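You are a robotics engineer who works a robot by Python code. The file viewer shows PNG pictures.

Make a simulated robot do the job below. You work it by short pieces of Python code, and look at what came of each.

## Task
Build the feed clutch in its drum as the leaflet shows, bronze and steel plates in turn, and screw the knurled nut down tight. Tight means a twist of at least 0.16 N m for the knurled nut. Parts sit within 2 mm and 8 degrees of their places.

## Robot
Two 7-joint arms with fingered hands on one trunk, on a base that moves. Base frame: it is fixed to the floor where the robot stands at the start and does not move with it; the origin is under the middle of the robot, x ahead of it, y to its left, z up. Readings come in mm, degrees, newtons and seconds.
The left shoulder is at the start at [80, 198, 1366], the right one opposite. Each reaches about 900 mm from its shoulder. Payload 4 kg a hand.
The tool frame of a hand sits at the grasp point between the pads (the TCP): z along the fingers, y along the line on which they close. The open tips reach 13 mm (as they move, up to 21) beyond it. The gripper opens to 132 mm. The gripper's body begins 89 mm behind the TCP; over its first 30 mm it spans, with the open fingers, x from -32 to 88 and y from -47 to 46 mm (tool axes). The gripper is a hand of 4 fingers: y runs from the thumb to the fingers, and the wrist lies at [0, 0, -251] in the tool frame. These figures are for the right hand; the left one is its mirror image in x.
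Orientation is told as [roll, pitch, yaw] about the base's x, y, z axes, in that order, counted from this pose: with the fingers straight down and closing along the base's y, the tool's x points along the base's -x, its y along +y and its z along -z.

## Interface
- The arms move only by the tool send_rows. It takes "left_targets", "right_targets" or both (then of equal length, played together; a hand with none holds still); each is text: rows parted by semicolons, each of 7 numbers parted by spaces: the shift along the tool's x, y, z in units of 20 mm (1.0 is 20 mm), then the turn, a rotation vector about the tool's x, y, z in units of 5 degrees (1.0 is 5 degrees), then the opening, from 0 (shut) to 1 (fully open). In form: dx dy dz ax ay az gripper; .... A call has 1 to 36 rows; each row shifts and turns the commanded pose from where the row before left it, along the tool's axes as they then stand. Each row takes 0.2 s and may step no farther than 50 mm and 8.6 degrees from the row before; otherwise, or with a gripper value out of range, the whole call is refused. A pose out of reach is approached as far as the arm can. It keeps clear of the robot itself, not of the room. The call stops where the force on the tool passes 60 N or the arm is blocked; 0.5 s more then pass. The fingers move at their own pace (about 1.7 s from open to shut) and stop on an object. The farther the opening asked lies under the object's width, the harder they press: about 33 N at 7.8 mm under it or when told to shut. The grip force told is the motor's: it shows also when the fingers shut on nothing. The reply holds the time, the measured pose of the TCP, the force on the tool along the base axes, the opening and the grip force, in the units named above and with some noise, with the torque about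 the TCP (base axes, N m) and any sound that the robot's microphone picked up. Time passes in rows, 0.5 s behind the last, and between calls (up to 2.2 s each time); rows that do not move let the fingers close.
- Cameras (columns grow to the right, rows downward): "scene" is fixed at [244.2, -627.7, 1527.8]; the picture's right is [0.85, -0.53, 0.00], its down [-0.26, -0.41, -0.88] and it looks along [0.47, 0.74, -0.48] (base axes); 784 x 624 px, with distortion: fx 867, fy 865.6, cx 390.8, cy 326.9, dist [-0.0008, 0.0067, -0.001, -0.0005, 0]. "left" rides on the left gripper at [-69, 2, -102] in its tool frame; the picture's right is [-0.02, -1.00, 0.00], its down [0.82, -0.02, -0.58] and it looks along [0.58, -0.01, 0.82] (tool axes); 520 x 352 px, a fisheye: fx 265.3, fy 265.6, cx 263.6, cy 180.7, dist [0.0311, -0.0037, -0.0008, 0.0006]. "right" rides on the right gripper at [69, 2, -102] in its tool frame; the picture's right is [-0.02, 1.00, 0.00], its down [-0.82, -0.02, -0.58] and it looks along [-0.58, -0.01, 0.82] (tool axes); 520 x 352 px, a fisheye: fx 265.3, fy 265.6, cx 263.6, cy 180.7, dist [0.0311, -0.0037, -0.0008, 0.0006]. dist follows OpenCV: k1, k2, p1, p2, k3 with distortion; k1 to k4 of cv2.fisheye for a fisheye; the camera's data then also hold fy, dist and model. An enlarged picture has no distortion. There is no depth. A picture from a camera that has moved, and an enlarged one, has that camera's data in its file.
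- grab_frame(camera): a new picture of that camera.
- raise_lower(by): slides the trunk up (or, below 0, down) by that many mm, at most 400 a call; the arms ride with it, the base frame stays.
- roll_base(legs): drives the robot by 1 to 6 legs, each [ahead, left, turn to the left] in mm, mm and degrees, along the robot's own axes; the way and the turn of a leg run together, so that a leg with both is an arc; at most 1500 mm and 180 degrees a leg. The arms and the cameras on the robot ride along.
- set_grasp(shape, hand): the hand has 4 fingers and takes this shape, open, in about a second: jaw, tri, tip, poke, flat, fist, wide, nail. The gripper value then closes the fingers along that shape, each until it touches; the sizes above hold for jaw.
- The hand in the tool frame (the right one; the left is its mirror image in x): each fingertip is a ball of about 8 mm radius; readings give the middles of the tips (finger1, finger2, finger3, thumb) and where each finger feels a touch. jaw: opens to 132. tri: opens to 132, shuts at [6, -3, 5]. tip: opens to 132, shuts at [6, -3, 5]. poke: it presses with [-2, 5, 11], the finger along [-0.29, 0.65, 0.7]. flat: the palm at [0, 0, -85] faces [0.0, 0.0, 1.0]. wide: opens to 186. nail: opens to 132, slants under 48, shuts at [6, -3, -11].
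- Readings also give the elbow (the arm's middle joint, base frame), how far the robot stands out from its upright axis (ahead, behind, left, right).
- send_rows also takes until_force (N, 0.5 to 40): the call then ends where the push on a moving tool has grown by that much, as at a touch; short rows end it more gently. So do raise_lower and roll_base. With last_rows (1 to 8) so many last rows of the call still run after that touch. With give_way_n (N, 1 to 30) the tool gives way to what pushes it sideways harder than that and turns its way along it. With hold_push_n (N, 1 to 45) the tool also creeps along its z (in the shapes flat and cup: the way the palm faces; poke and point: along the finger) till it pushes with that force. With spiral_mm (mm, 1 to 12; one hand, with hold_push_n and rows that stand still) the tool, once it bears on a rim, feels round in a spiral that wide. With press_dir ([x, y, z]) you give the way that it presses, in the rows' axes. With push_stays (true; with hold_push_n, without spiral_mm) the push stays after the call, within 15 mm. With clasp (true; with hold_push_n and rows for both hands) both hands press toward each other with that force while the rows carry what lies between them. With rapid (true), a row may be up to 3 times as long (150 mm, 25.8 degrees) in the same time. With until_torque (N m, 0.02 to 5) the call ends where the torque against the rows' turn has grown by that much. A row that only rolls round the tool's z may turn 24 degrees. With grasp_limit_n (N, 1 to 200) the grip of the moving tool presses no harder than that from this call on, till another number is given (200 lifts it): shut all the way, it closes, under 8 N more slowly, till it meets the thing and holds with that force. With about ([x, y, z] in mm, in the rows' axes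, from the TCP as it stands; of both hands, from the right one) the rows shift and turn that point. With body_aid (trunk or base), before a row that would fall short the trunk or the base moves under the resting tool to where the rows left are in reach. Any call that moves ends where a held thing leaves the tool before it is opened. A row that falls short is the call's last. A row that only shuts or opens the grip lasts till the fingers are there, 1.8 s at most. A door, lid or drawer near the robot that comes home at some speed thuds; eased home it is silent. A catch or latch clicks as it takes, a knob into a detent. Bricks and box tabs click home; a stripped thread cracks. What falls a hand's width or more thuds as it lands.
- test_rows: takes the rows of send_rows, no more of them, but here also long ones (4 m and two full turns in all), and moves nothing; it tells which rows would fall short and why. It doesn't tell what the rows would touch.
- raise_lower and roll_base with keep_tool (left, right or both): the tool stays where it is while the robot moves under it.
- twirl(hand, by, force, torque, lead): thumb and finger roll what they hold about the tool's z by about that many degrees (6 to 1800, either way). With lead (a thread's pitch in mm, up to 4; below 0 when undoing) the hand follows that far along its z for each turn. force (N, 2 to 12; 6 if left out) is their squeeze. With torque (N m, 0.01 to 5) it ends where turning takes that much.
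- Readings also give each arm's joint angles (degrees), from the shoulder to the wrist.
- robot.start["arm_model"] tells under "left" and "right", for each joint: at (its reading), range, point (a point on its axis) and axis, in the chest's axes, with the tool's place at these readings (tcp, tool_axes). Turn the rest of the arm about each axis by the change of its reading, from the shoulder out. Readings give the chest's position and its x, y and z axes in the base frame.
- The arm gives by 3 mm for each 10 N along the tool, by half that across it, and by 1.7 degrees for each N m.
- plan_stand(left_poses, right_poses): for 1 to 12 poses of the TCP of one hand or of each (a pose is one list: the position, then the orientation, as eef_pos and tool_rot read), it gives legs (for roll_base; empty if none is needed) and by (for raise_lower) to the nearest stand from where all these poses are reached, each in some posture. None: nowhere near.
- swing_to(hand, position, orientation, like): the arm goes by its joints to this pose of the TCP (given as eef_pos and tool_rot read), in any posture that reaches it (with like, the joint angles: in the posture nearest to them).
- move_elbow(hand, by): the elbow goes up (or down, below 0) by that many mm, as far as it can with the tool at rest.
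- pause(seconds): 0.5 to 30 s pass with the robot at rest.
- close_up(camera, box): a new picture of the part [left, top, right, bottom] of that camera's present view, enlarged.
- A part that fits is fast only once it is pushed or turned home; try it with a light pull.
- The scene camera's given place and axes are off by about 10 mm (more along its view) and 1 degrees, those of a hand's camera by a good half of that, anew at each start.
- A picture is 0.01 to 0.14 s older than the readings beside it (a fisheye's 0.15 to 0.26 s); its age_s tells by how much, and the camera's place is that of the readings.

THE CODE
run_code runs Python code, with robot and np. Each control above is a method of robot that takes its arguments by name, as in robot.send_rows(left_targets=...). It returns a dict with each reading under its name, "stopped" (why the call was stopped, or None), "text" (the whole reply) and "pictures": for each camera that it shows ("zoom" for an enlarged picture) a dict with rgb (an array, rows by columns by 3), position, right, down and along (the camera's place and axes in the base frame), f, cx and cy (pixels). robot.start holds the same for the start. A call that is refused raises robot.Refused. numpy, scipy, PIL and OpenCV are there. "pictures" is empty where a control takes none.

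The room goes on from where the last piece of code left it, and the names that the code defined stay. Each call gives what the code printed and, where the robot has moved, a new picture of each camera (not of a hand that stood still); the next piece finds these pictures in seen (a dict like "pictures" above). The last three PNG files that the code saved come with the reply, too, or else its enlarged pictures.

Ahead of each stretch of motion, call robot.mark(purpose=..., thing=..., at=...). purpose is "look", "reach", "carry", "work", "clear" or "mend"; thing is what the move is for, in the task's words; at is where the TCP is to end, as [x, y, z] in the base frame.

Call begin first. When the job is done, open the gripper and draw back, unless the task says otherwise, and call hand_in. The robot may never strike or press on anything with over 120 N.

Request:
begin()

```text
The code runs in /workdir/runs/start0.
t: 0.0
left_eef_pos: [411.7, 261.4, 986.5]
left_tool_rot: [0.1, 0.0, -0.1]
left_contact_force: [0.6, -0.5, -0.7]
left_moment: [-0.04, 0.0, -0.02]
left_gripper_width: 131.9
left_grasp_force: 0.1
left_shape: jaw
left_fingertips: [[-17.9, 73.8, 5.3], [18.7, 73.8, 5.6], [17.8, -74.1, 5.4], [-18.7, -74.1, 4.8]]
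left_joint angles: [10.8, -39.5, 87.5, 65.5, 61.5, -149.7, 140.7]
left_elbow: [120.3, 206.5, 1151.8]
right_eef_pos: [376.9, -91.6, 986.5]
right_tool_rot: [0.0, -0.1, 0.0]
right_contact_force: [-0.6, -0.3, 0.3]
right_moment: [0.01, 0.01, 0.0]
right_gripper_width: 131.9
right_grasp_force: 0.0
right_shape: jaw
right_fingertips: [[17.4, 73.8, 5.1], [-17.7, 74.2, 5.0], [-18.3, -74.4, 4.6], [18.0, -74.0, 5.7]]
right_joint angles: [-19.7, -46.3, 89.8, 69.6, 60.6, -148.7, -9.7]
right_elbow: [99.5, -193.1, 1149.9]
trunk travel left (down, up): [-775.0, 65.0]
robot x, y, heading: [0.8, 0.2, 0.3]
stands out: [506.0, 275.0, 345.0, 309.0]
chest position: [1.3, -1.1, 1365.6]
chest axes: [[1.0, 0.0, -0.0012], [0.0, 1.0, -0.0003], [0.0012, 0.0003, 1.0]]
at 0 s; pictures: scene, right, left
```

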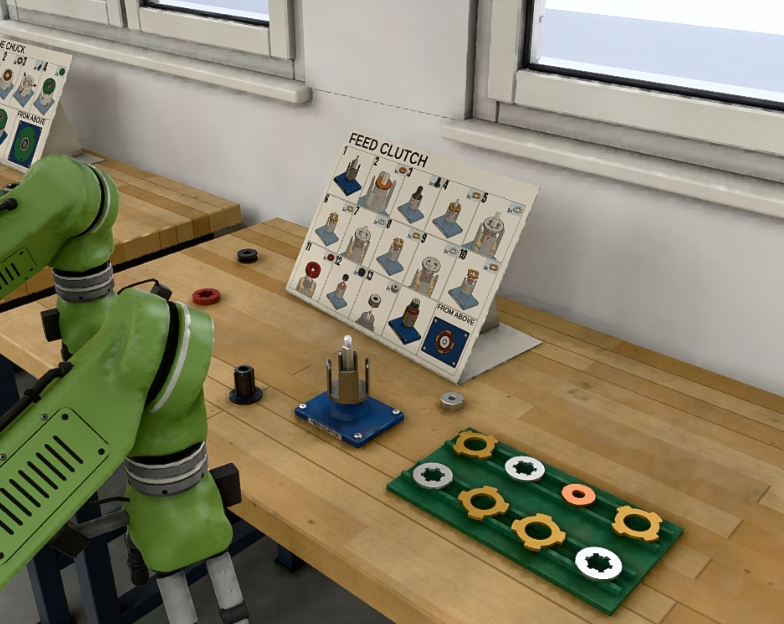

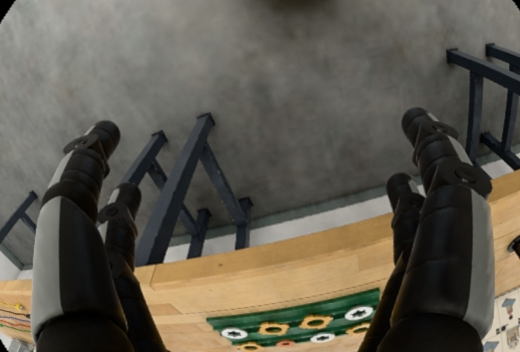

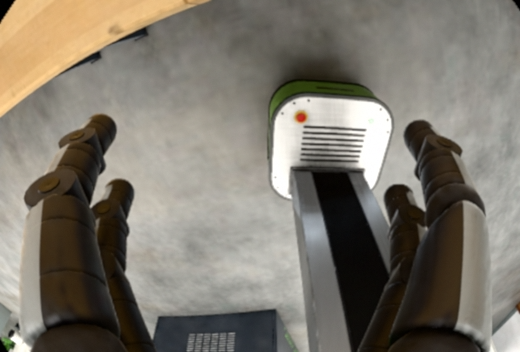

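```python
from PIL import Image
import cv2, json
print(robot.start.keys())
print({k:(v if k!='rgb' else v.shape) for k,v in robot.start['pictures']['scene'].items()})
def cu(cam, box, name=None):
    r=robot.close_up(camera=cam, box=box)
    p=r['pictures']['zoom']
    if name: Image.fromarray(p['rgb']).save(name)
    return p
p=cu('scene',[280,120,550,390],'leaf.png')
print({k:(v if k!='rgb' else v.shape) for k,v in p.items()})
p=cu('scene',[320,135,440,245],'leaf1.png')
p=cu('scene',[420,160,540,270],'leaf2.png')
print(robot.start['arm_model'])
```

```text
dict_keys(['stopped', 'text', 't', 'left_eef_pos', 'left_tool_rot', 'left_contact_force', 'left_moment', 'left_gripper_width', 'left_grasp_force', 'left_shape', 'left_fingertips', 'left_joint angles', 'left_elbow', 'right_eef_pos', 'right_tool_rot', 'right_contact_force', 'right_moment', 'right_gripper_width', 'right_grasp_force', 'right_shape', 'right_fingertips', 'right_joint angles', 'right_elbow', 'trunk travel left (down, up)', 'robot x, y, heading', 'stands out', 'chest position', 'chest axes', 'pictures', 'arm_model'])
{'position': array([ 244.2, -627.7, 1527.8]), 'right': array([ 0.8451, -0.5346,  0.    ]), 'down': array([-0.2563, -0.4051, -0.8776]), 'along': array([ 0.4691,  0.7417, -0.4794]), 'f': 867.0, 'cx': 390.8, 'cy': 326.9, 'fy': 865.6, 'dist': array([-0.0008,  0.0067, -0.001 , -0.0005,  0.    ]), 'model': 'radial', 'age_s': 0.025, 'rgb': (624, 784, 3)}
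{'position': array([ 244.2, -627.7, 1527.8]), 'right': array([ 0.8451, -0.5346,  0.    ]), 'down': array([-0.2563, -0.4051, -0.8776]), 'along': array([ 0.4691,  0.7417, -0.4794]), 'f': 2019.1, 'cx': 335.4, 'cy': 482.3, 'age_s': 0.025, 'rgb': (630, 784, 3)}
{'left': {'at': [10.81, -39.55, 87.5, 65.53, 61.46, -149.65, 140.66], 'range': [[-107.0, 107.0], [-66.0, 124.0], [-26.0, 95.0], [2.0, 147.0], [-164.0, 164.0], [-164.0, 164.0], [-172.0, 172.0]], 'point': [[78.3, 197.1, 100.3], [78.4, 197.2, 0.3], [-26.5, 177.1, -129.3], [119.8, 205.1, -214.9], [221.9, 224.6, -208.9], [408.7, 260.2, -126.0], [408.9, 260.3, -196.0]], 'axis': [[-0.0012, -0.0003, 1.0], [0.1875, -0.9823, -0.0001], [0.1875, -0.9823, -0.0001], [0.1875, -0.9823, -0.0001], [-0.9005, -0.1719, -0.3995], [-0.6713, -0.5494, 0.4975], [-0.0025, -0.0017, 1.0]], 'slides': [False, False, False, False, False, False, False], 'tcp': [409.3, 260.7, -377.4], 'tool_axes': [[-1.0, 0.0006, -0.0025], [0.0006, 1.0, 0.0017], [0.0025, 0.0017, -1.0]]}, 'right': {'at': [-19.69, -46.34, 89.8, 69.59, 60.64, -148.65, -9.67], 'range': [[-107.0, 107.0], [-66.0, 124.0], [-26.0, 95.0], [2.0, 147.0], [-164.0, 164.0], [-164.0, 164.0], [-172.0, 172.0]], 'point': [[78.3, -197.9, 100.2], [78.4, -197.9, 0.2], [-35.9, -238.8, -115.9], [97.6, -191.1, -212.9], [195.5, -156.0, -207.6], [375.2, -91.7, -126.2], [375.4, -91.7, -196.2]], 'axis': [[0.0012, 0.0003, -1.0], [0.3369, -0.9415, 0.0001], [0.3369, -0.9415, 0.0001], [0.3369, -0.9415, 0.0001], [0.8659, 0.3099, 0.3927], [0.8552, -0.1449, -0.4977], [0.0029, -0.0002, -1.0]], 'slides': [False, False, False, False, False, False, False], 'tcp': [375.9, -91.8, -377.5], 'tool_axes': [[-1.0, -0.0008, -0.0029], [-0.0008, 1.0, -0.0002], [0.0029, -0.0002, -1.0]]}}
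at 0 s; pictures: leaf.png, leaf1.png, leaf2.png
```

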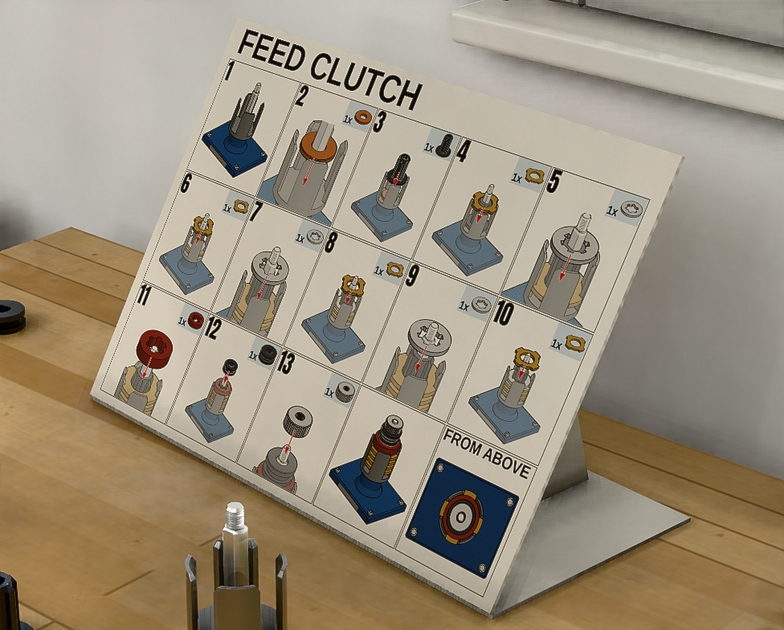

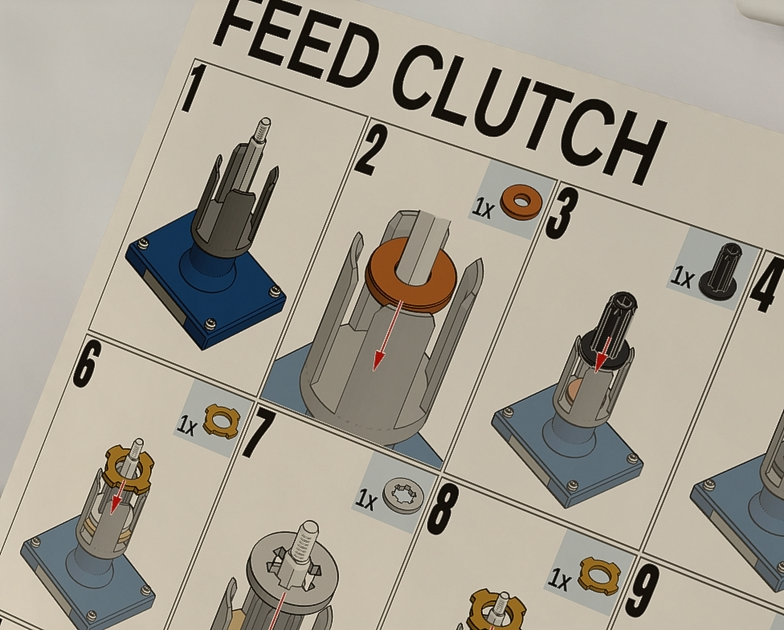

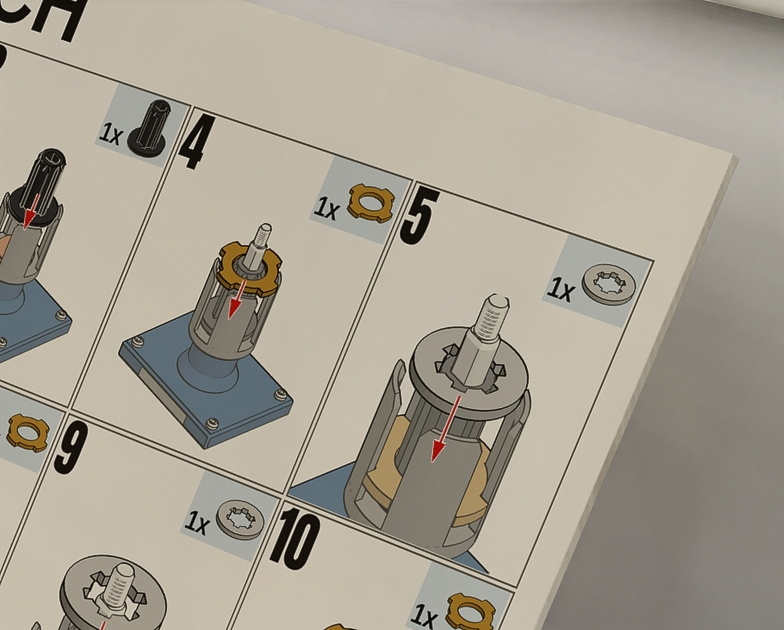

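```python
p=cu('scene',[295,195,405,285],'leaf1.png')
p=cu('scene',[285,245,405,345],'leaf2.png')
p=cu('scene',[380,235,510,375],'leaf3.png')
```

```text
at 0 s; pictures: leaf1.png, leaf2.png, leaf3.png
```

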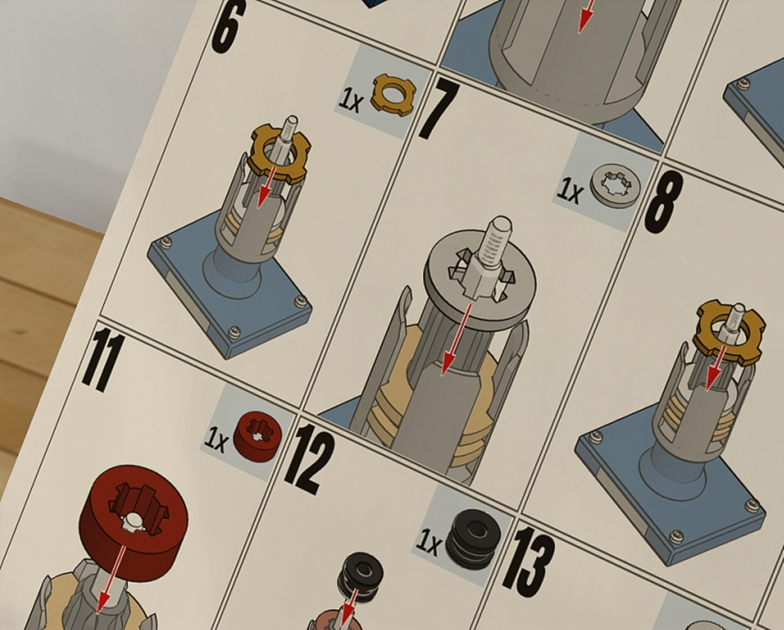

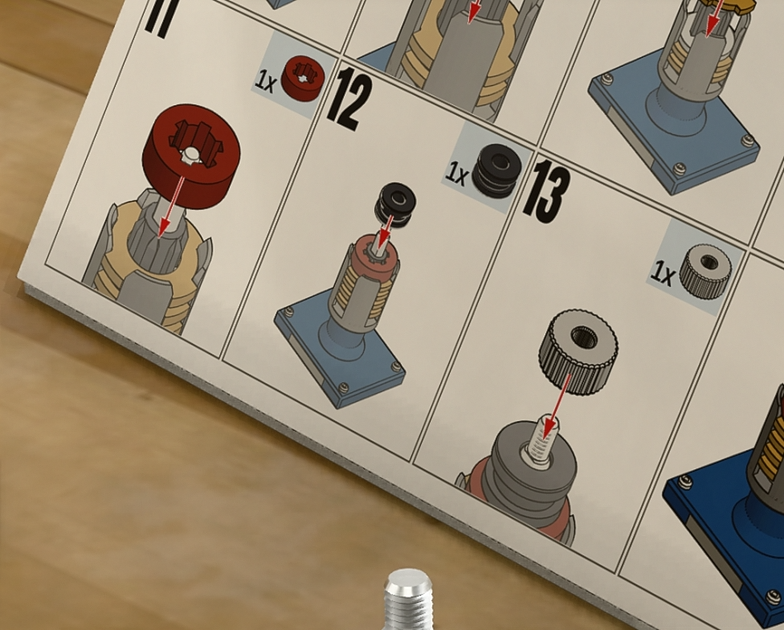

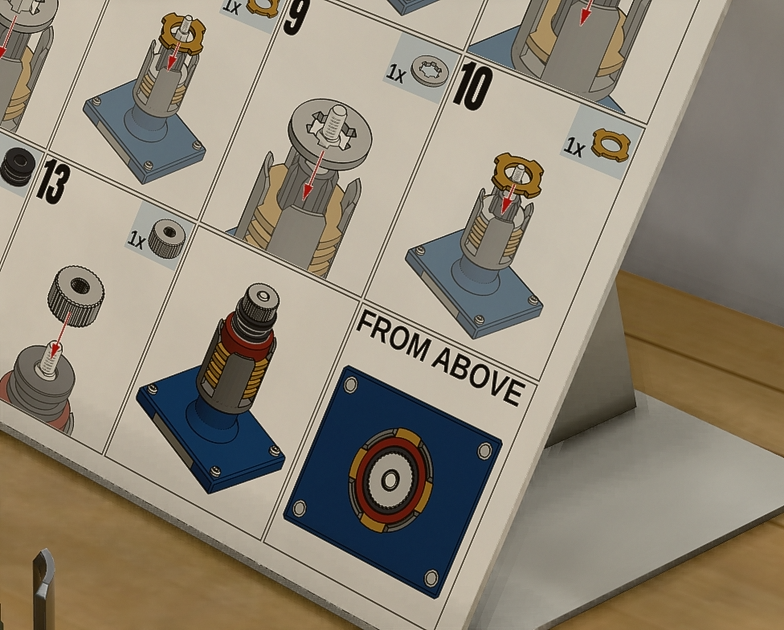

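```python
p=cu('scene',[285,325,415,455],'a.png')
p=cu('scene',[380,410,700,624],'b.png')
p=cu('scene',[170,235,300,415],'c.png')
```

```text
at 0 s; pictures: a.png, b.png, c.png
```

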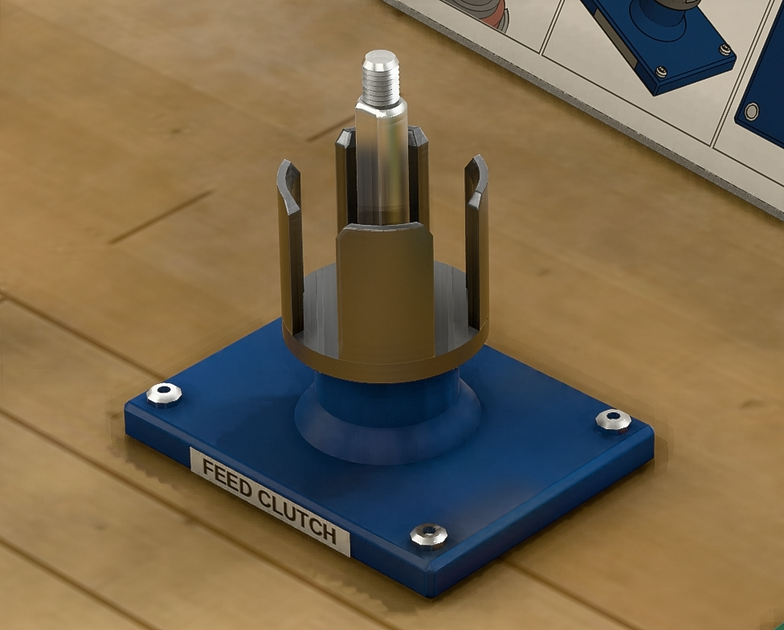

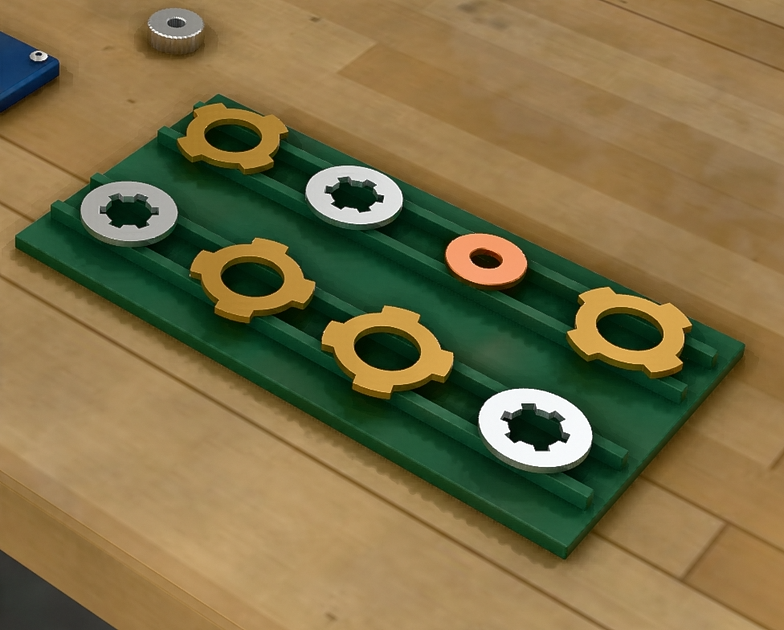

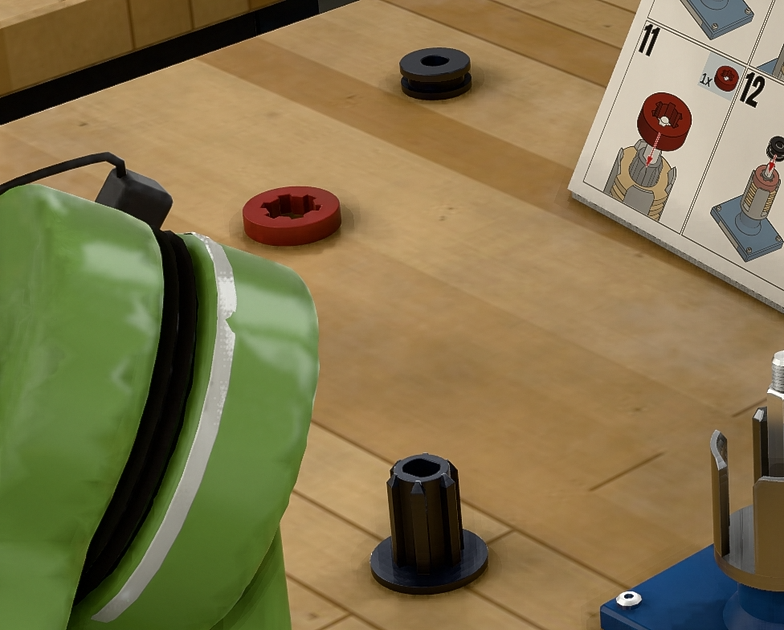

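```python
p=cu('scene',[220,358,272,410],'a.png')
p=cu('scene',[320,330,380,390],'b.png')
p=cu('scene',[185,278,230,314],'c.png')
```

```text
at 0 s; pictures: a.png, b.png, c.png
```

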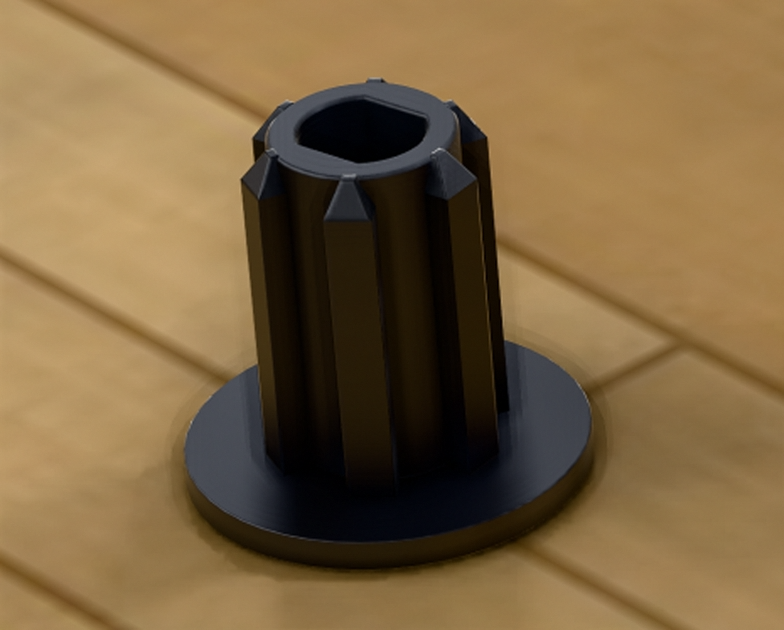

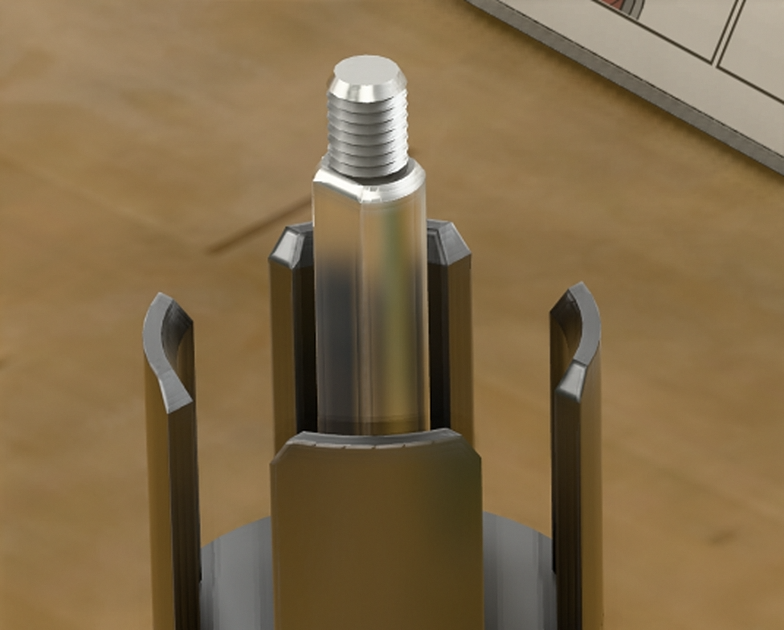

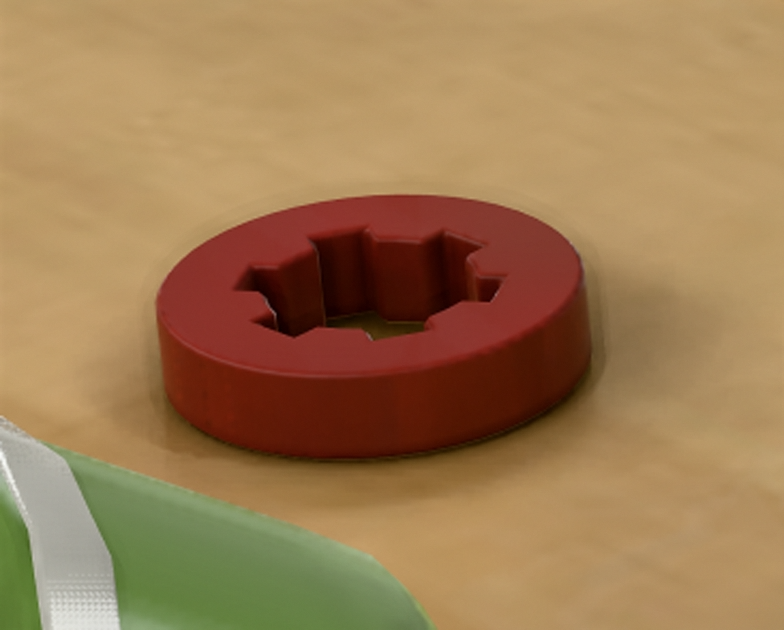

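```python
p=cu('scene',[392,172,452,226],'a.png')
p=cu('scene',[228,240,268,272],'b.png')
p=cu('scene',[432,385,472,417],'c.png')
```

```text
at 0 s; pictures: a.png, b.png, c.png
```

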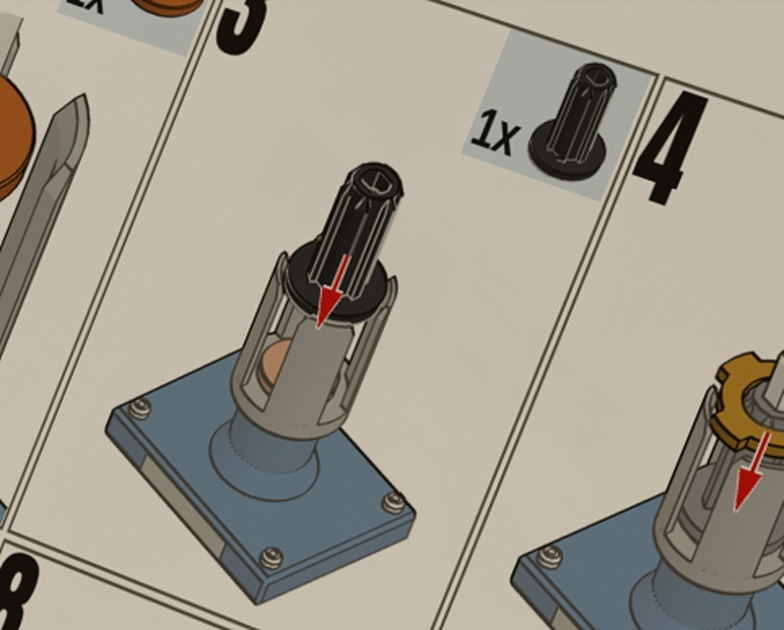

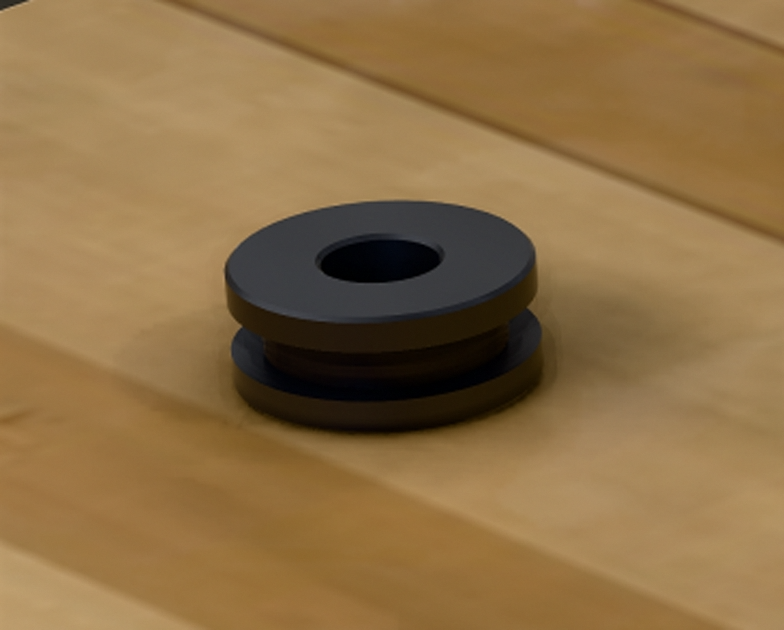

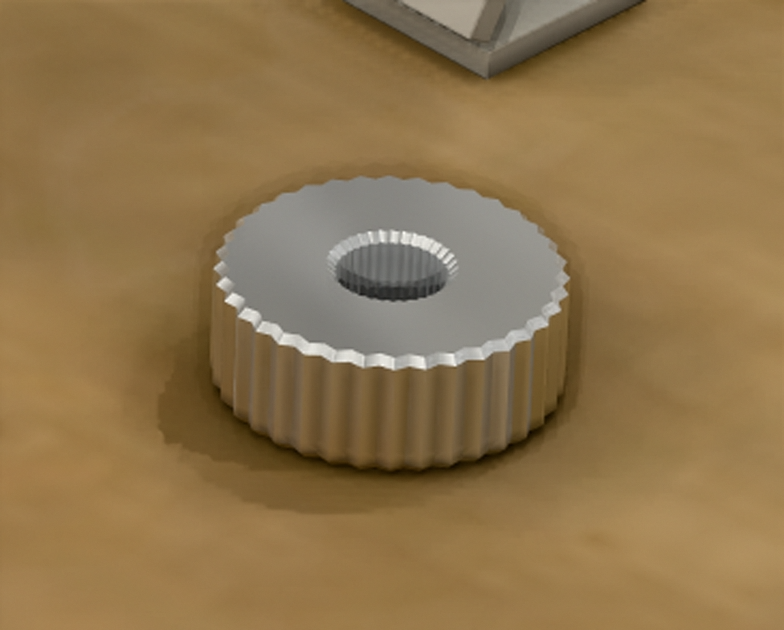

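```python
import numpy as np
from scipy.spatial.transform import Rotation as Rot
from scipy.optimize import least_squares
np.set_printoptions(precision=2,suppress=True,linewidth=150)
def camR(p): 
    return np.array([p['right'],p['down'],p['along']],float)
def ray(p,u,v):
    f=p['f']; fy=p.get('fy',f)
    K=np.array([[f,0,p['cx']],[0,fy,p['cy']],[0,0,1.]])
    pts=np.array([[[u,v]]],float)
    m=p.get('model')
    if m is None: xy=np.array([(u-p['cx'])/f,(v-p['cy'])/fy])
    elif m=='radial': xy=cv2.undistortPoints(pts,K,np.array(p['dist']))[0,0]
    else: xy=cv2.fisheye.undistortPoints(pts,K,np.array(p['dist'][:4]))[0,0]
    d=camR(p).T@np.array([xy[0],xy[1],1.]); return np.array(p['position'],float),d/np.linalg.norm(d)
def proj(p,X):
    X=np.atleast_2d(np.array(X,float))
    c=(X-np.array(p['position']))@camR(p).T
    f=p['f']; fy=p.get('fy',f)
    K=np.array([[f,0,p['cx']],[0,fy,p['cy']],[0,0,1.]])
    m=p.get('model')
    if m is None: return np.stack([f*c[:,0]/c[:,2]+p['cx'],fy*c[:,1]/c[:,2]+p['cy']],1)
    if m=='radial': return cv2.projectPoints(c,np.zeros(3),np.zeros(3),K,np.array(p['dist']))[0][:,0]
    return cv2.fisheye.projectPoints(c[None],np.zeros(3),np.zeros(3),K,np.array(p['dist'][:4]))[0][0]
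def atz(p,u,v,z):
    o,d=ray(p,u,v); return o+d*(z-o[2])/d[2]
def tri(*obs):
    A=np.zeros((3,3));b=np.zeros(3);L=[]
    for p,u,v in obs:
        o,d=ray(p,u,v);M=np.eye(3)-np.outer(d,d);A+=M;b+=M@o;L.append((o,M))
    X=np.linalg.solve(A,b); return X,[round(float(np.linalg.norm(M@(X-o))),2) for o,M in L]
S0=robot.start['pictures']['scene'];R0=robot.start['pictures']['right'];L0=robot.start['pictures']['left']
print({k:v for k,v in R0.items() if k!='rgb'})
zr=cu('right',[195,260,400,352],'a.png')
print({k:v for k,v in zr.items() if k!='rgb'},zr['rgb'].shape)
zs=cu('scene',[380,410,700,624],'b.png')
zr2=cu('right',[420,180,520,352],'c.png')
```

```text
{'position': array([ 308.1,  -89.7, 1088.4]), 'right': array([ 0.02,  1.  , -0.  ]), 'down': array([ 0.82, -0.02,  0.58]), 'along': array([ 0.58, -0.02, -0.82]), 'f': 265.3, 'cx': 263.6, 'cy': 180.7, 'fy': 265.6, 'dist': array([ 0.03, -0.  , -0.  ,  0.  ]), 'model': 'fisheye', 'age_s': 0.175}
{'position': array([ 308.1,  -89.7, 1088.4]), 'right': array([ 0.02,  1.  , -0.  ]), 'down': array([ 0.82, -0.02,  0.58]), 'along': array([ 0.58, -0.02, -0.82]), 'f': 542.3, 'cx': 164.9, 'cy': -46.4, 'age_s': 0.175} (520, 520, 3)
at 0 s; pictures: a.png, b.png, c.png
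```

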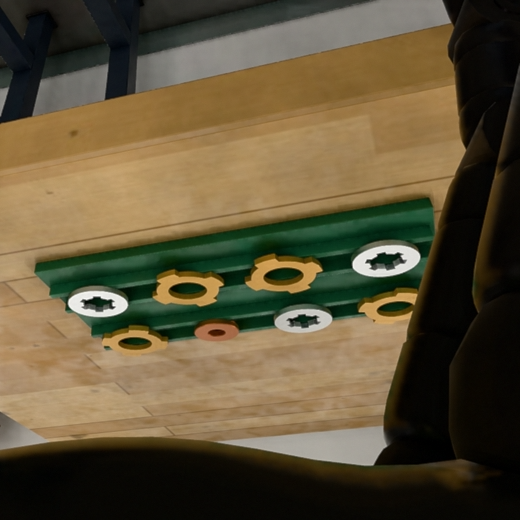

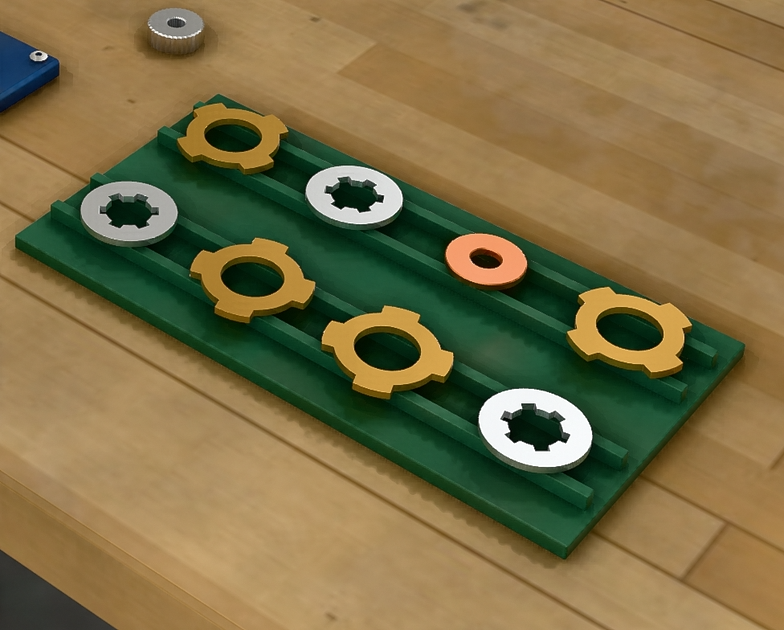

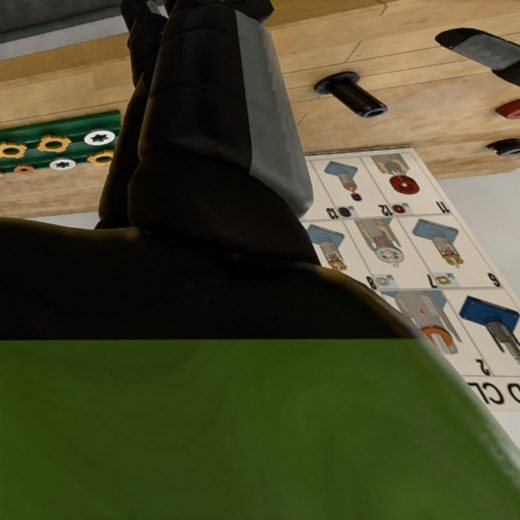

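```python
pairs={'S_near_right':((535,427),(98,303)),'B_a':((387,349),(188,290)),'B_b':((252,277),(284,276)),'S_near_left':((129,211),(386,261)),
'B_far_right':((629,329),(135,343)),'W':((486,258),(217,332)),'S_far':((354,195),(303,321)),
'corner_nr':((566,549),(35,268)),'corner_nl':((15,238),(431,204))}
for k,(a,b) in pairs.items(): print(k,tri((zs,*a),(zr,*b)))
zh=cu('scene',[220,358,272,410])
print('hub top',tri((zh,362,128),(zr2,375,112)))
```

```text
S_near_right (array([ 796.13, -163.46,  881.14]), [10.75, 10.75])
B_a (array([775.66, -89.95, 880.04]), [11.58, 11.58])
B_b (array([754.87, -16.1 , 879.2 ]), [12.26, 12.26])
S_near_left (array([733.54,  57.25, 878.82]), [12.88, 12.88])
B_far_right (array([ 877.78, -138.49,  880.42]), [12.05, 12.05])
W (array([857.96, -64.91, 879.33]), [12.36, 12.36])
S_far (array([835.8 ,   7.49, 879.3 ]), [13.13, 13.13])
corner_nr (array([ 768.61, -213.13,  866.89]), [9.35, 9.35])
corner_nl (array([684.94,  85.27, 862.94]), [12.18, 12.18])
hub top (array([606.81, 346.51, 917.34]), [15.64, 15.64])
at 0 s; pictures: 020_zoom.png
```

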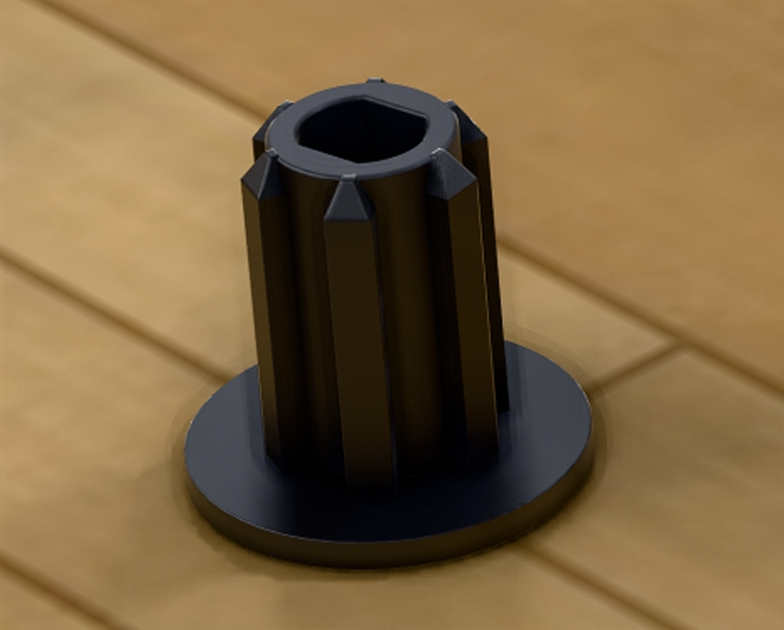

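```python
za=cu('scene',[285,325,415,455])
ZT=858
for k,uv in {'baseFL':(125,437),'baseFR':(431,597),'baseBR':(654,461)}.items(): print(k,atz(za,*uv,ZT))
for k,uv in {'hub':(246,397),'red':(206.5,299),'spring':(247.5,258.5),'nut':(452,404.5),'leafL':(286,290),'leafR':(459,385),'leafback':(542,343)}.items(): print(k,atz(S0,*uv,ZT))
# table front edge
for uv in [(0,338),(215,490),(400,610),(279,217),(240,226),(784,395)]: print(uv,atz(S0,*uv,ZT))
A=atz(za,125,437,ZT);B=atz(za,431,597,ZT);C=atz(za,654,461,ZT);c=(A+C)/2;print(c,np.linalg.norm(A-B),np.linalg.norm(B-C))
def onvert(p,u,v,c):
    o,d=ray(p,u,v); t=np.dot(c[:2]-o[:2],d[:2])/np.dot(d[:2],d[:2]); return o+t*d
for k,uv in {'top':(381,57),'shoulder':(382,103),'prongtop':(383,176),'floor':(385,310)}.items(): print(k,onvert(za,*uv,c))
print('mm/px',np.dot(c+[0,0,80]-za['position'],za['along'])/za['f'])
print('tray mm/px',np.dot(atz(zs,535,427,879)-zs['position'],zs['along'])/zs['f'])
for k,(a,b) in pairs.items(): print(k,atz(zs,*a,879))
```

```text
baseFL [655.45 266.46 858.  ]
baseFR [690.3  156.16 858.  ]
baseBR [774.6  177.19 858.  ]
hub [617.98 343.42 858.  ]
red [686.27 661.44 858.  ]
spring [815.37 780.18 858.  ]
nut [851.21 173.53 858.  ]
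leafL [816.84 620.29 858.  ]
leafR [889.19 208.96 858.  ]
leafback [1070.72  238.19  858.  ]
(0, 338) [360.37 705.84 858.  ]
(215, 490) [503.26 175.95 858.  ]
(400, 610) [ 588.58 -100.59  858.  ]
(279, 217) [958.86 941.05 858.  ]
(240, 226) [869.35 938.25 858.  ]
(784, 395) [1260.4   -57.47  858.  ]
[715.03 221.83 858.  ] 115.67703335261591 86.88702097331121
top [715.86 221.37 983.64]
shoulder [715.79 221.4  969.57]
prongtop [715.56 221.53 946.88]
floor [715.15 221.76 904.07]
mm/px 0.27048450717724803
tray mm/px 0.4254612350593886
S_near_right [ 787.43 -173.67  879.  ]
B_a [ 766.15 -103.01  879.  ]
B_b [745.28 -32.02 879.  ]
S_near_left [724.73  38.75 879.  ]
B_far_right [ 867.04 -151.29  879.  ]
W [846.85 -80.14 879.  ]
S_far [825.22 -10.05 879.  ]
corner_nr [ 749.77 -229.69  879.  ]
corner_nl [667.06  51.   879.  ]
at 0 s; pictures: 021_zoom.png
```

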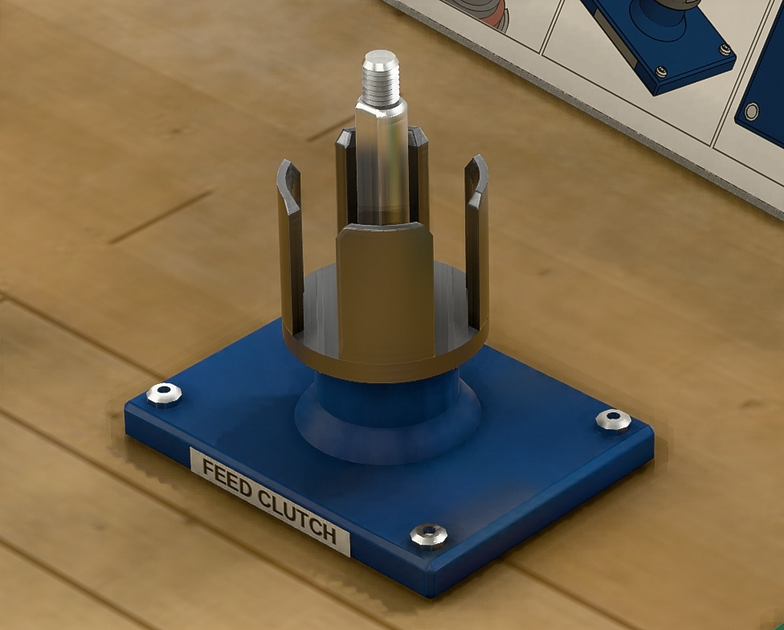

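```python
TH=np.radians(16.0); EX=np.array([np.cos(TH),np.sin(TH),0]); EY=np.array([-np.sin(TH),np.cos(TH),0]); EZ=np.array([0,0,1.])
def T2B(a,b,z): return a*EX+b*EY+z*EZ
def B2T(P): P=np.array(P,float); return np.array([P@EX,P@EY,P[2]])
def rect(p,c,half,ppm,grid=0):
    # top view: up = +EX, left = +EY
    hx,hy=(half,half) if np.isscalar(half) else half
    H,W=int(2*hx*ppm),int(2*hy*ppm)
    a=hx-(np.arange(H)+.5)/ppm; b=hy-(np.arange(W)+.5)/ppm
    A,Bq=np.meshgrid(a,b,indexing='ij')
    X=np.array(c)+A[...,None]*EX+Bq[...,None]*EY
    uv=proj(p,X.reshape(-1,3)).reshape(H,W,2).astype(np.float32)
    im=cv2.remap(p['rgb'],uv[...,0],uv[...,1],cv2.INTER_CUBIC)
    if grid:
        for k in np.arange(-200,201,grid):
            y=int(round((hx-k)*ppm-.5)); x=int(round((hy-k)*ppm-.5))
            if 0<=y<H: im[y,::3]=(255,0,255) if k else (0,255,255)
            if 0<=x<W: im[::3,x]=(255,0,255) if k else (0,255,255)
    return im
def zoom_at(cam,X,rad,base=None):
    b=base or robot.grab_frame(camera=cam)['pictures'][cam]
    X=np.array(X,float)
    pts=np.array([X+rad*np.array(d) for d in [(1,0,0),(-1,0,0),(0,1,0),(0,-1,0),(.7,.7,0),(-.7,.7,0),(.7,-.7,0),(-.7,-.7,0),(0,0,.6),(0,0,-.6)]])
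    uv=proj(b,pts); lo=uv.min(0); hi=uv.max(0); H,W=b['rgb'].shape[:2]
    box=[max(0,int(lo[0])),max(0,int(lo[1])),min(W,int(hi[0])+1),min(H,int(hi[1])+1)]
    return cu(cam,box)
ims=[];ZP={}
for k,(a,b) in list(pairs.items())[:7]:
    X=atz(zs,*a,875); z=zoom_at('scene',X,45,S0); ZP[k]=z
    ims.append(rect(z,X,36,5,10)); print(k,B2T(X))
ims.append(np.zeros_like(ims[0]))
Image.fromarray(np.vstack([np.hstack(ims[:4]),np.hstack(ims[4:])])).save('a.png')
Image.fromarray(rect(zs,T2B(755,-270,875),(100,180),3.5)).save('b.png')
```

```text
S_near_right [ 713.04 -382.22  875.  ]
B_a [ 712.06 -307.98  875.  ]
B_b [ 711.57 -233.53  875.  ]
S_near_left [ 711.32 -159.38  875.  ]
B_far_right [ 796.25 -382.65  875.  ]
W [ 796.46 -308.24  875.  ]
S_far [ 794.98 -234.45  875.  ]
at 0 s; pictures: a.png, b.png
```

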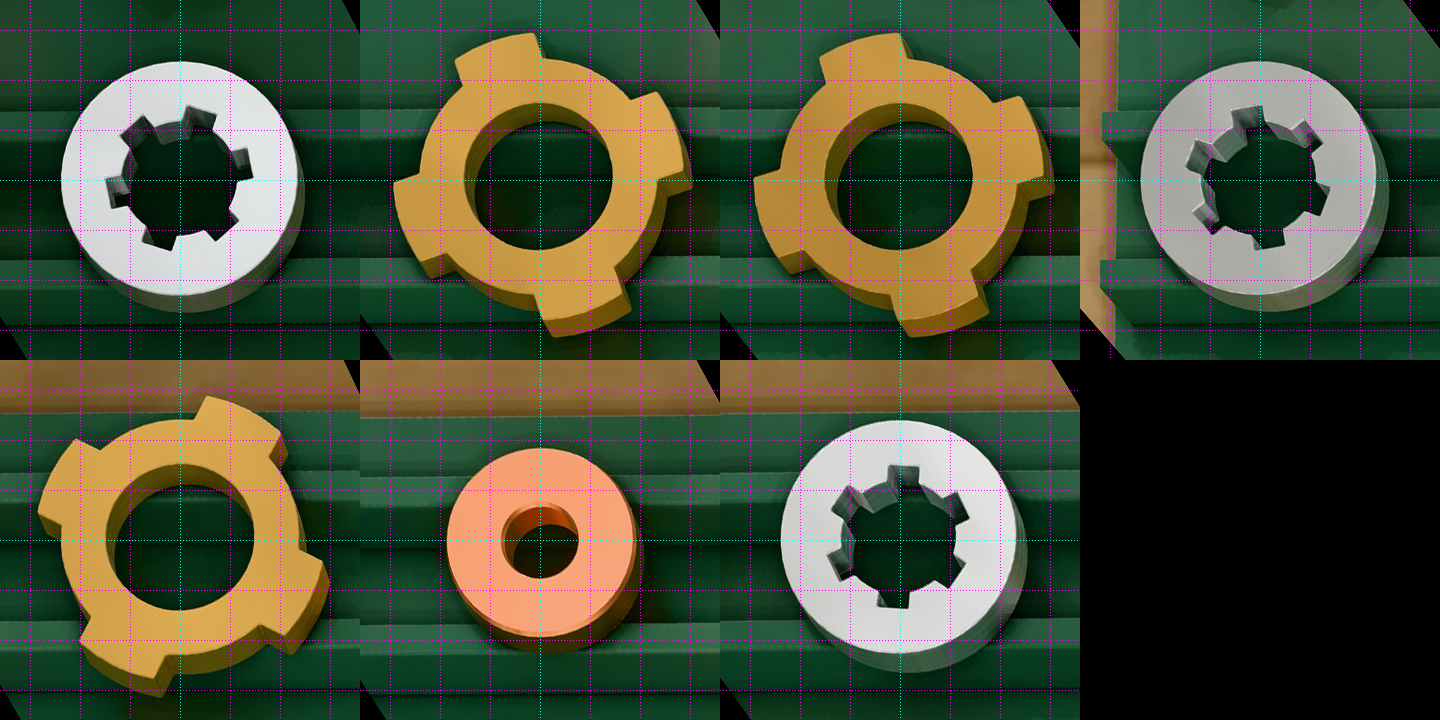

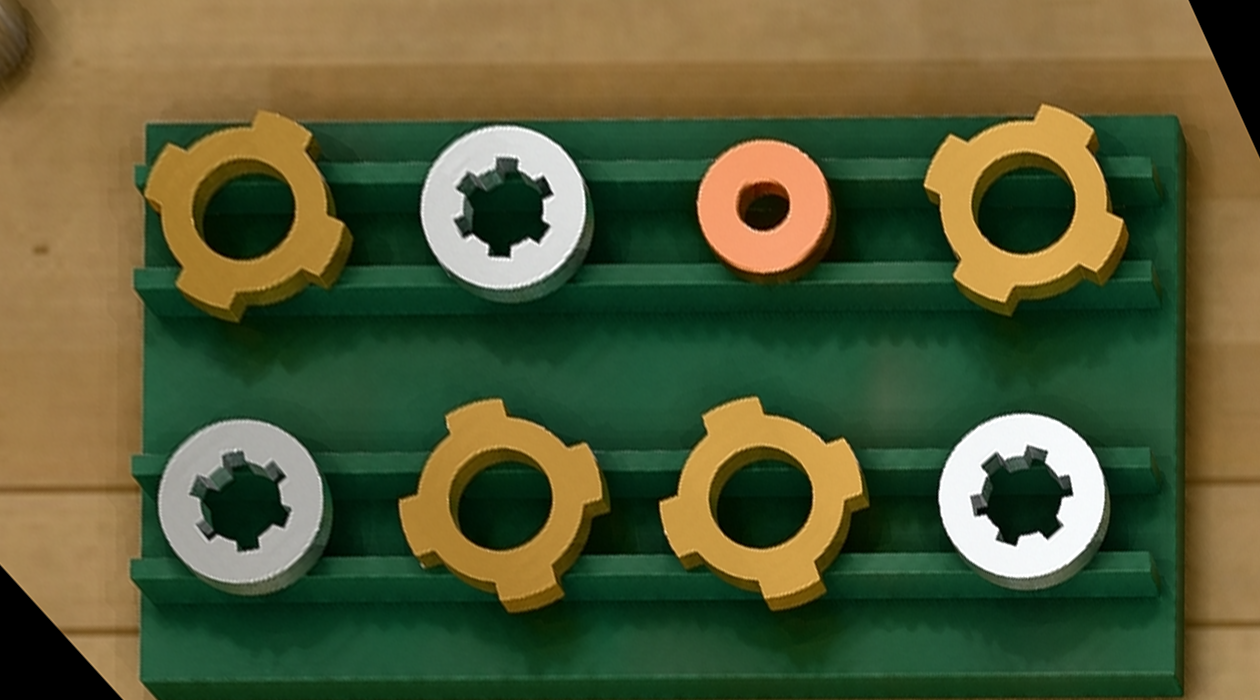

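```python
def P(a,b,z,yaw): 
    X=T2B(a,b,z); return [float(X[0]),float(X[1]),float(z),0,0,float(yaw)]
rp=[P(713,-375,875,16),P(796,-375,875,-10),P(796,-150,875,-10),P(748,19,1010,16),P(748,19,910,16),P(866,-65,865,16)]
lp=[P(688,162,910,196),P(748,19,1050,196),P(840,449,865,196),P(996,529,865,196)]
for l in (lp,lp[:3]):
    r=robot.plan_stand(left_poses=l,right_poses=rp); print(r['text'])
AM=robot.start['arm_model']
def fk(hand,q,full=False):
    m=AM[hand]; R=np.eye(3); t=np.zeros(3); pts=[]
    for i in range(7):
        p=np.array(m['point'][i]); a=np.array(m['axis'][i]); a=a/np.linalg.norm(a)
        pts.append(R@p+t)
        Ri=Rot.from_rotvec(a*np.radians(q[i]-m['at'][i])).as_matrix()
        t=t+R@(p-Ri@p); R=R@Ri
    X=R@np.array(m['tcp'])+t; Rt=R@np.array(m['tool_axes']).T
    return (X,Rt,np.array(pts)) if full else (X,Rt)
R00=np.diag([-1.,1,-1])
def rpy2R(rpy): return Rot.from_euler('xyz',rpy,degrees=True).as_matrix()@R00
def R2rpy(R): return Rot.from_matrix(R@R00.T).as_euler('xyz',degrees=True)
def ik(hand,X,R,q0):
    m=AM[hand]; lo,hi=np.array(m['range']).T
    def f(q):
        x,r=fk(hand,q); return np.r_[x-X,200*Rot.from_matrix(r@R.T).as_rotvec(),0.01*(q-q0)]
    s=least_squares(f,np.clip(q0,lo+.1,hi-.1),bounds=(lo,hi)); return s.x,np.linalg.norm(s.fun[:6])
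for hand,sg,yaw in (('right',-1,0),('left',1,180)):
  for z in (-490,-400,-330):
    for d in (300,400,500,550,600,650,700):
        q0=np.array(AM[hand]['at']); 
        if hand=='left': q0[6]-=180
        q,e=ik(hand,np.array([78+d,sg*198,z]),rpy2R([0,0,yaw]),q0); print(hand,z,d,q.round(0),round(e,1))
```

```text
legs: None
by: None
legs: [[300.0, 225.0, 0.0]]
by: 0.0
right -490 300 [   0.  -41.   67.   76.   45. -126.  -45.] 0.0
right -490 400 [   0.  -17.   60.   57.   44. -125.  -46.] 0.0
right -490 500 [   0.   12.   43.   41.   39. -117.  -51.] 0.0
right -490 550 [   0.   29.   29.   32.   35. -110.  -55.] 0.0
right -490 600 [  0.  61.  -4.  20.  28. -93. -62.] 0.1
right -490 650 [  0.  69. -12.  19.  24. -82. -66.] 29.6
right -490 700 [  0.  69. -12.  19.  21. -74. -69.] 61.3
right -400 300 [   0.  -46.   81.   78.   61. -148.  -29.] 0.0
right -400 400 [   0.  -19.   73.   58.   59. -146.  -31.] 0.0
right -400 500 [   0.   11.   54.   43.   52. -137.  -38.] 0.0
right -400 550 [   0.   27.   40.   36.   47. -129.  -43.] 0.0
right -400 600 [   0.   47.   21.   28.   40. -118.  -50.] 0.0
right -400 650 [  0.  77. -12.  19.  29. -97. -61.] 12.3
right -400 700 [  0.  77. -12.  19.  26. -88. -64.] 43.7
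right -330 300 [   0.  -52.   95.   76.   74. -164.  -16.] 6.2
right -330 400 [   0.  -21.   90.   48.   70. -159.  -20.] 0.0
right -330 500 [   0.   12.   63.   39.   64. -152.  -26.] 0.0
right -330 550 [   0.   28.   47.   35.   57. -144.  -33.] 0.0
right -330 600 [   0.   47.   28.   29.   48. -132.  -42.] 0.0
right -330 650 [   0.   83.  -12.   19.   34. -108.  -56.] 4.6
right -330 700 [  0.  83. -12.  19.  30. -98. -60.] 35.9
left -490 300 [   0.  -43.   69.   74.   44. -125.  -46.] 0.0
left -490 400 [   0.  -18.   63.   55.   43. -124.  -47.] 0.0
left -490 500 [   0.   11.   45.   39.   39. -116.  -51.] 0.0
left -490 550 [   0.   29.   30.   31.   35. -109.  -55.] 0.0
left -490 600 [  0.  61.  -3.  20.  28. -93. -62.] 0.1
left -490 650 [  0.  69. -12.  19.  24. -82. -67.] 29.6
left -490 700 [  0.  69. -12.  19.  21. -74. -69.] 61.3
left -400 300 [   0.  -49.   85.   75.   57. -144.  -33.] 0.0
left -400 400 [   0.  -21.   77.   54.   56. -142.  -34.] 0.0
left -400 500 [   0.   10.   57.   40.   50. -135.  -40.] 0.0
left -400 550 [   0.   26.   43.   34.   46. -128.  -44.] 0.0
left -400 600 [   0.   47.   22.   26.   39. -117.  -51.] 0.0
left -400 650 [  0.  77. -12.  19.  30. -97. -61.] 12.3
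left -400 700 [  0.  77. -12.  19.  26. -88. -64.] 43.7
left -330 300 [   0.  -52.   95.   76.   74. -164.  -16.] 6.2
left -330 400 [   0.  -22.   93.   44.   65. -154.  -25.] 0.0
left -330 500 [   0.   11.   67.   35.   60. -148.  -30.] 0.0
left -330 550 [   0.   28.   50.   32.   55. -142.  -35.] 0.0
left -330 600 [   0.   47.   30.   27.   47. -131.  -43.] 0.0
left -330 650 [   0.   83.  -12.   19.   34. -108.  -56.] 4.6
left -330 700 [  0.  83. -12.  19.  30. -98. -60.] 35.8
at 0 s; pictures: scene
```

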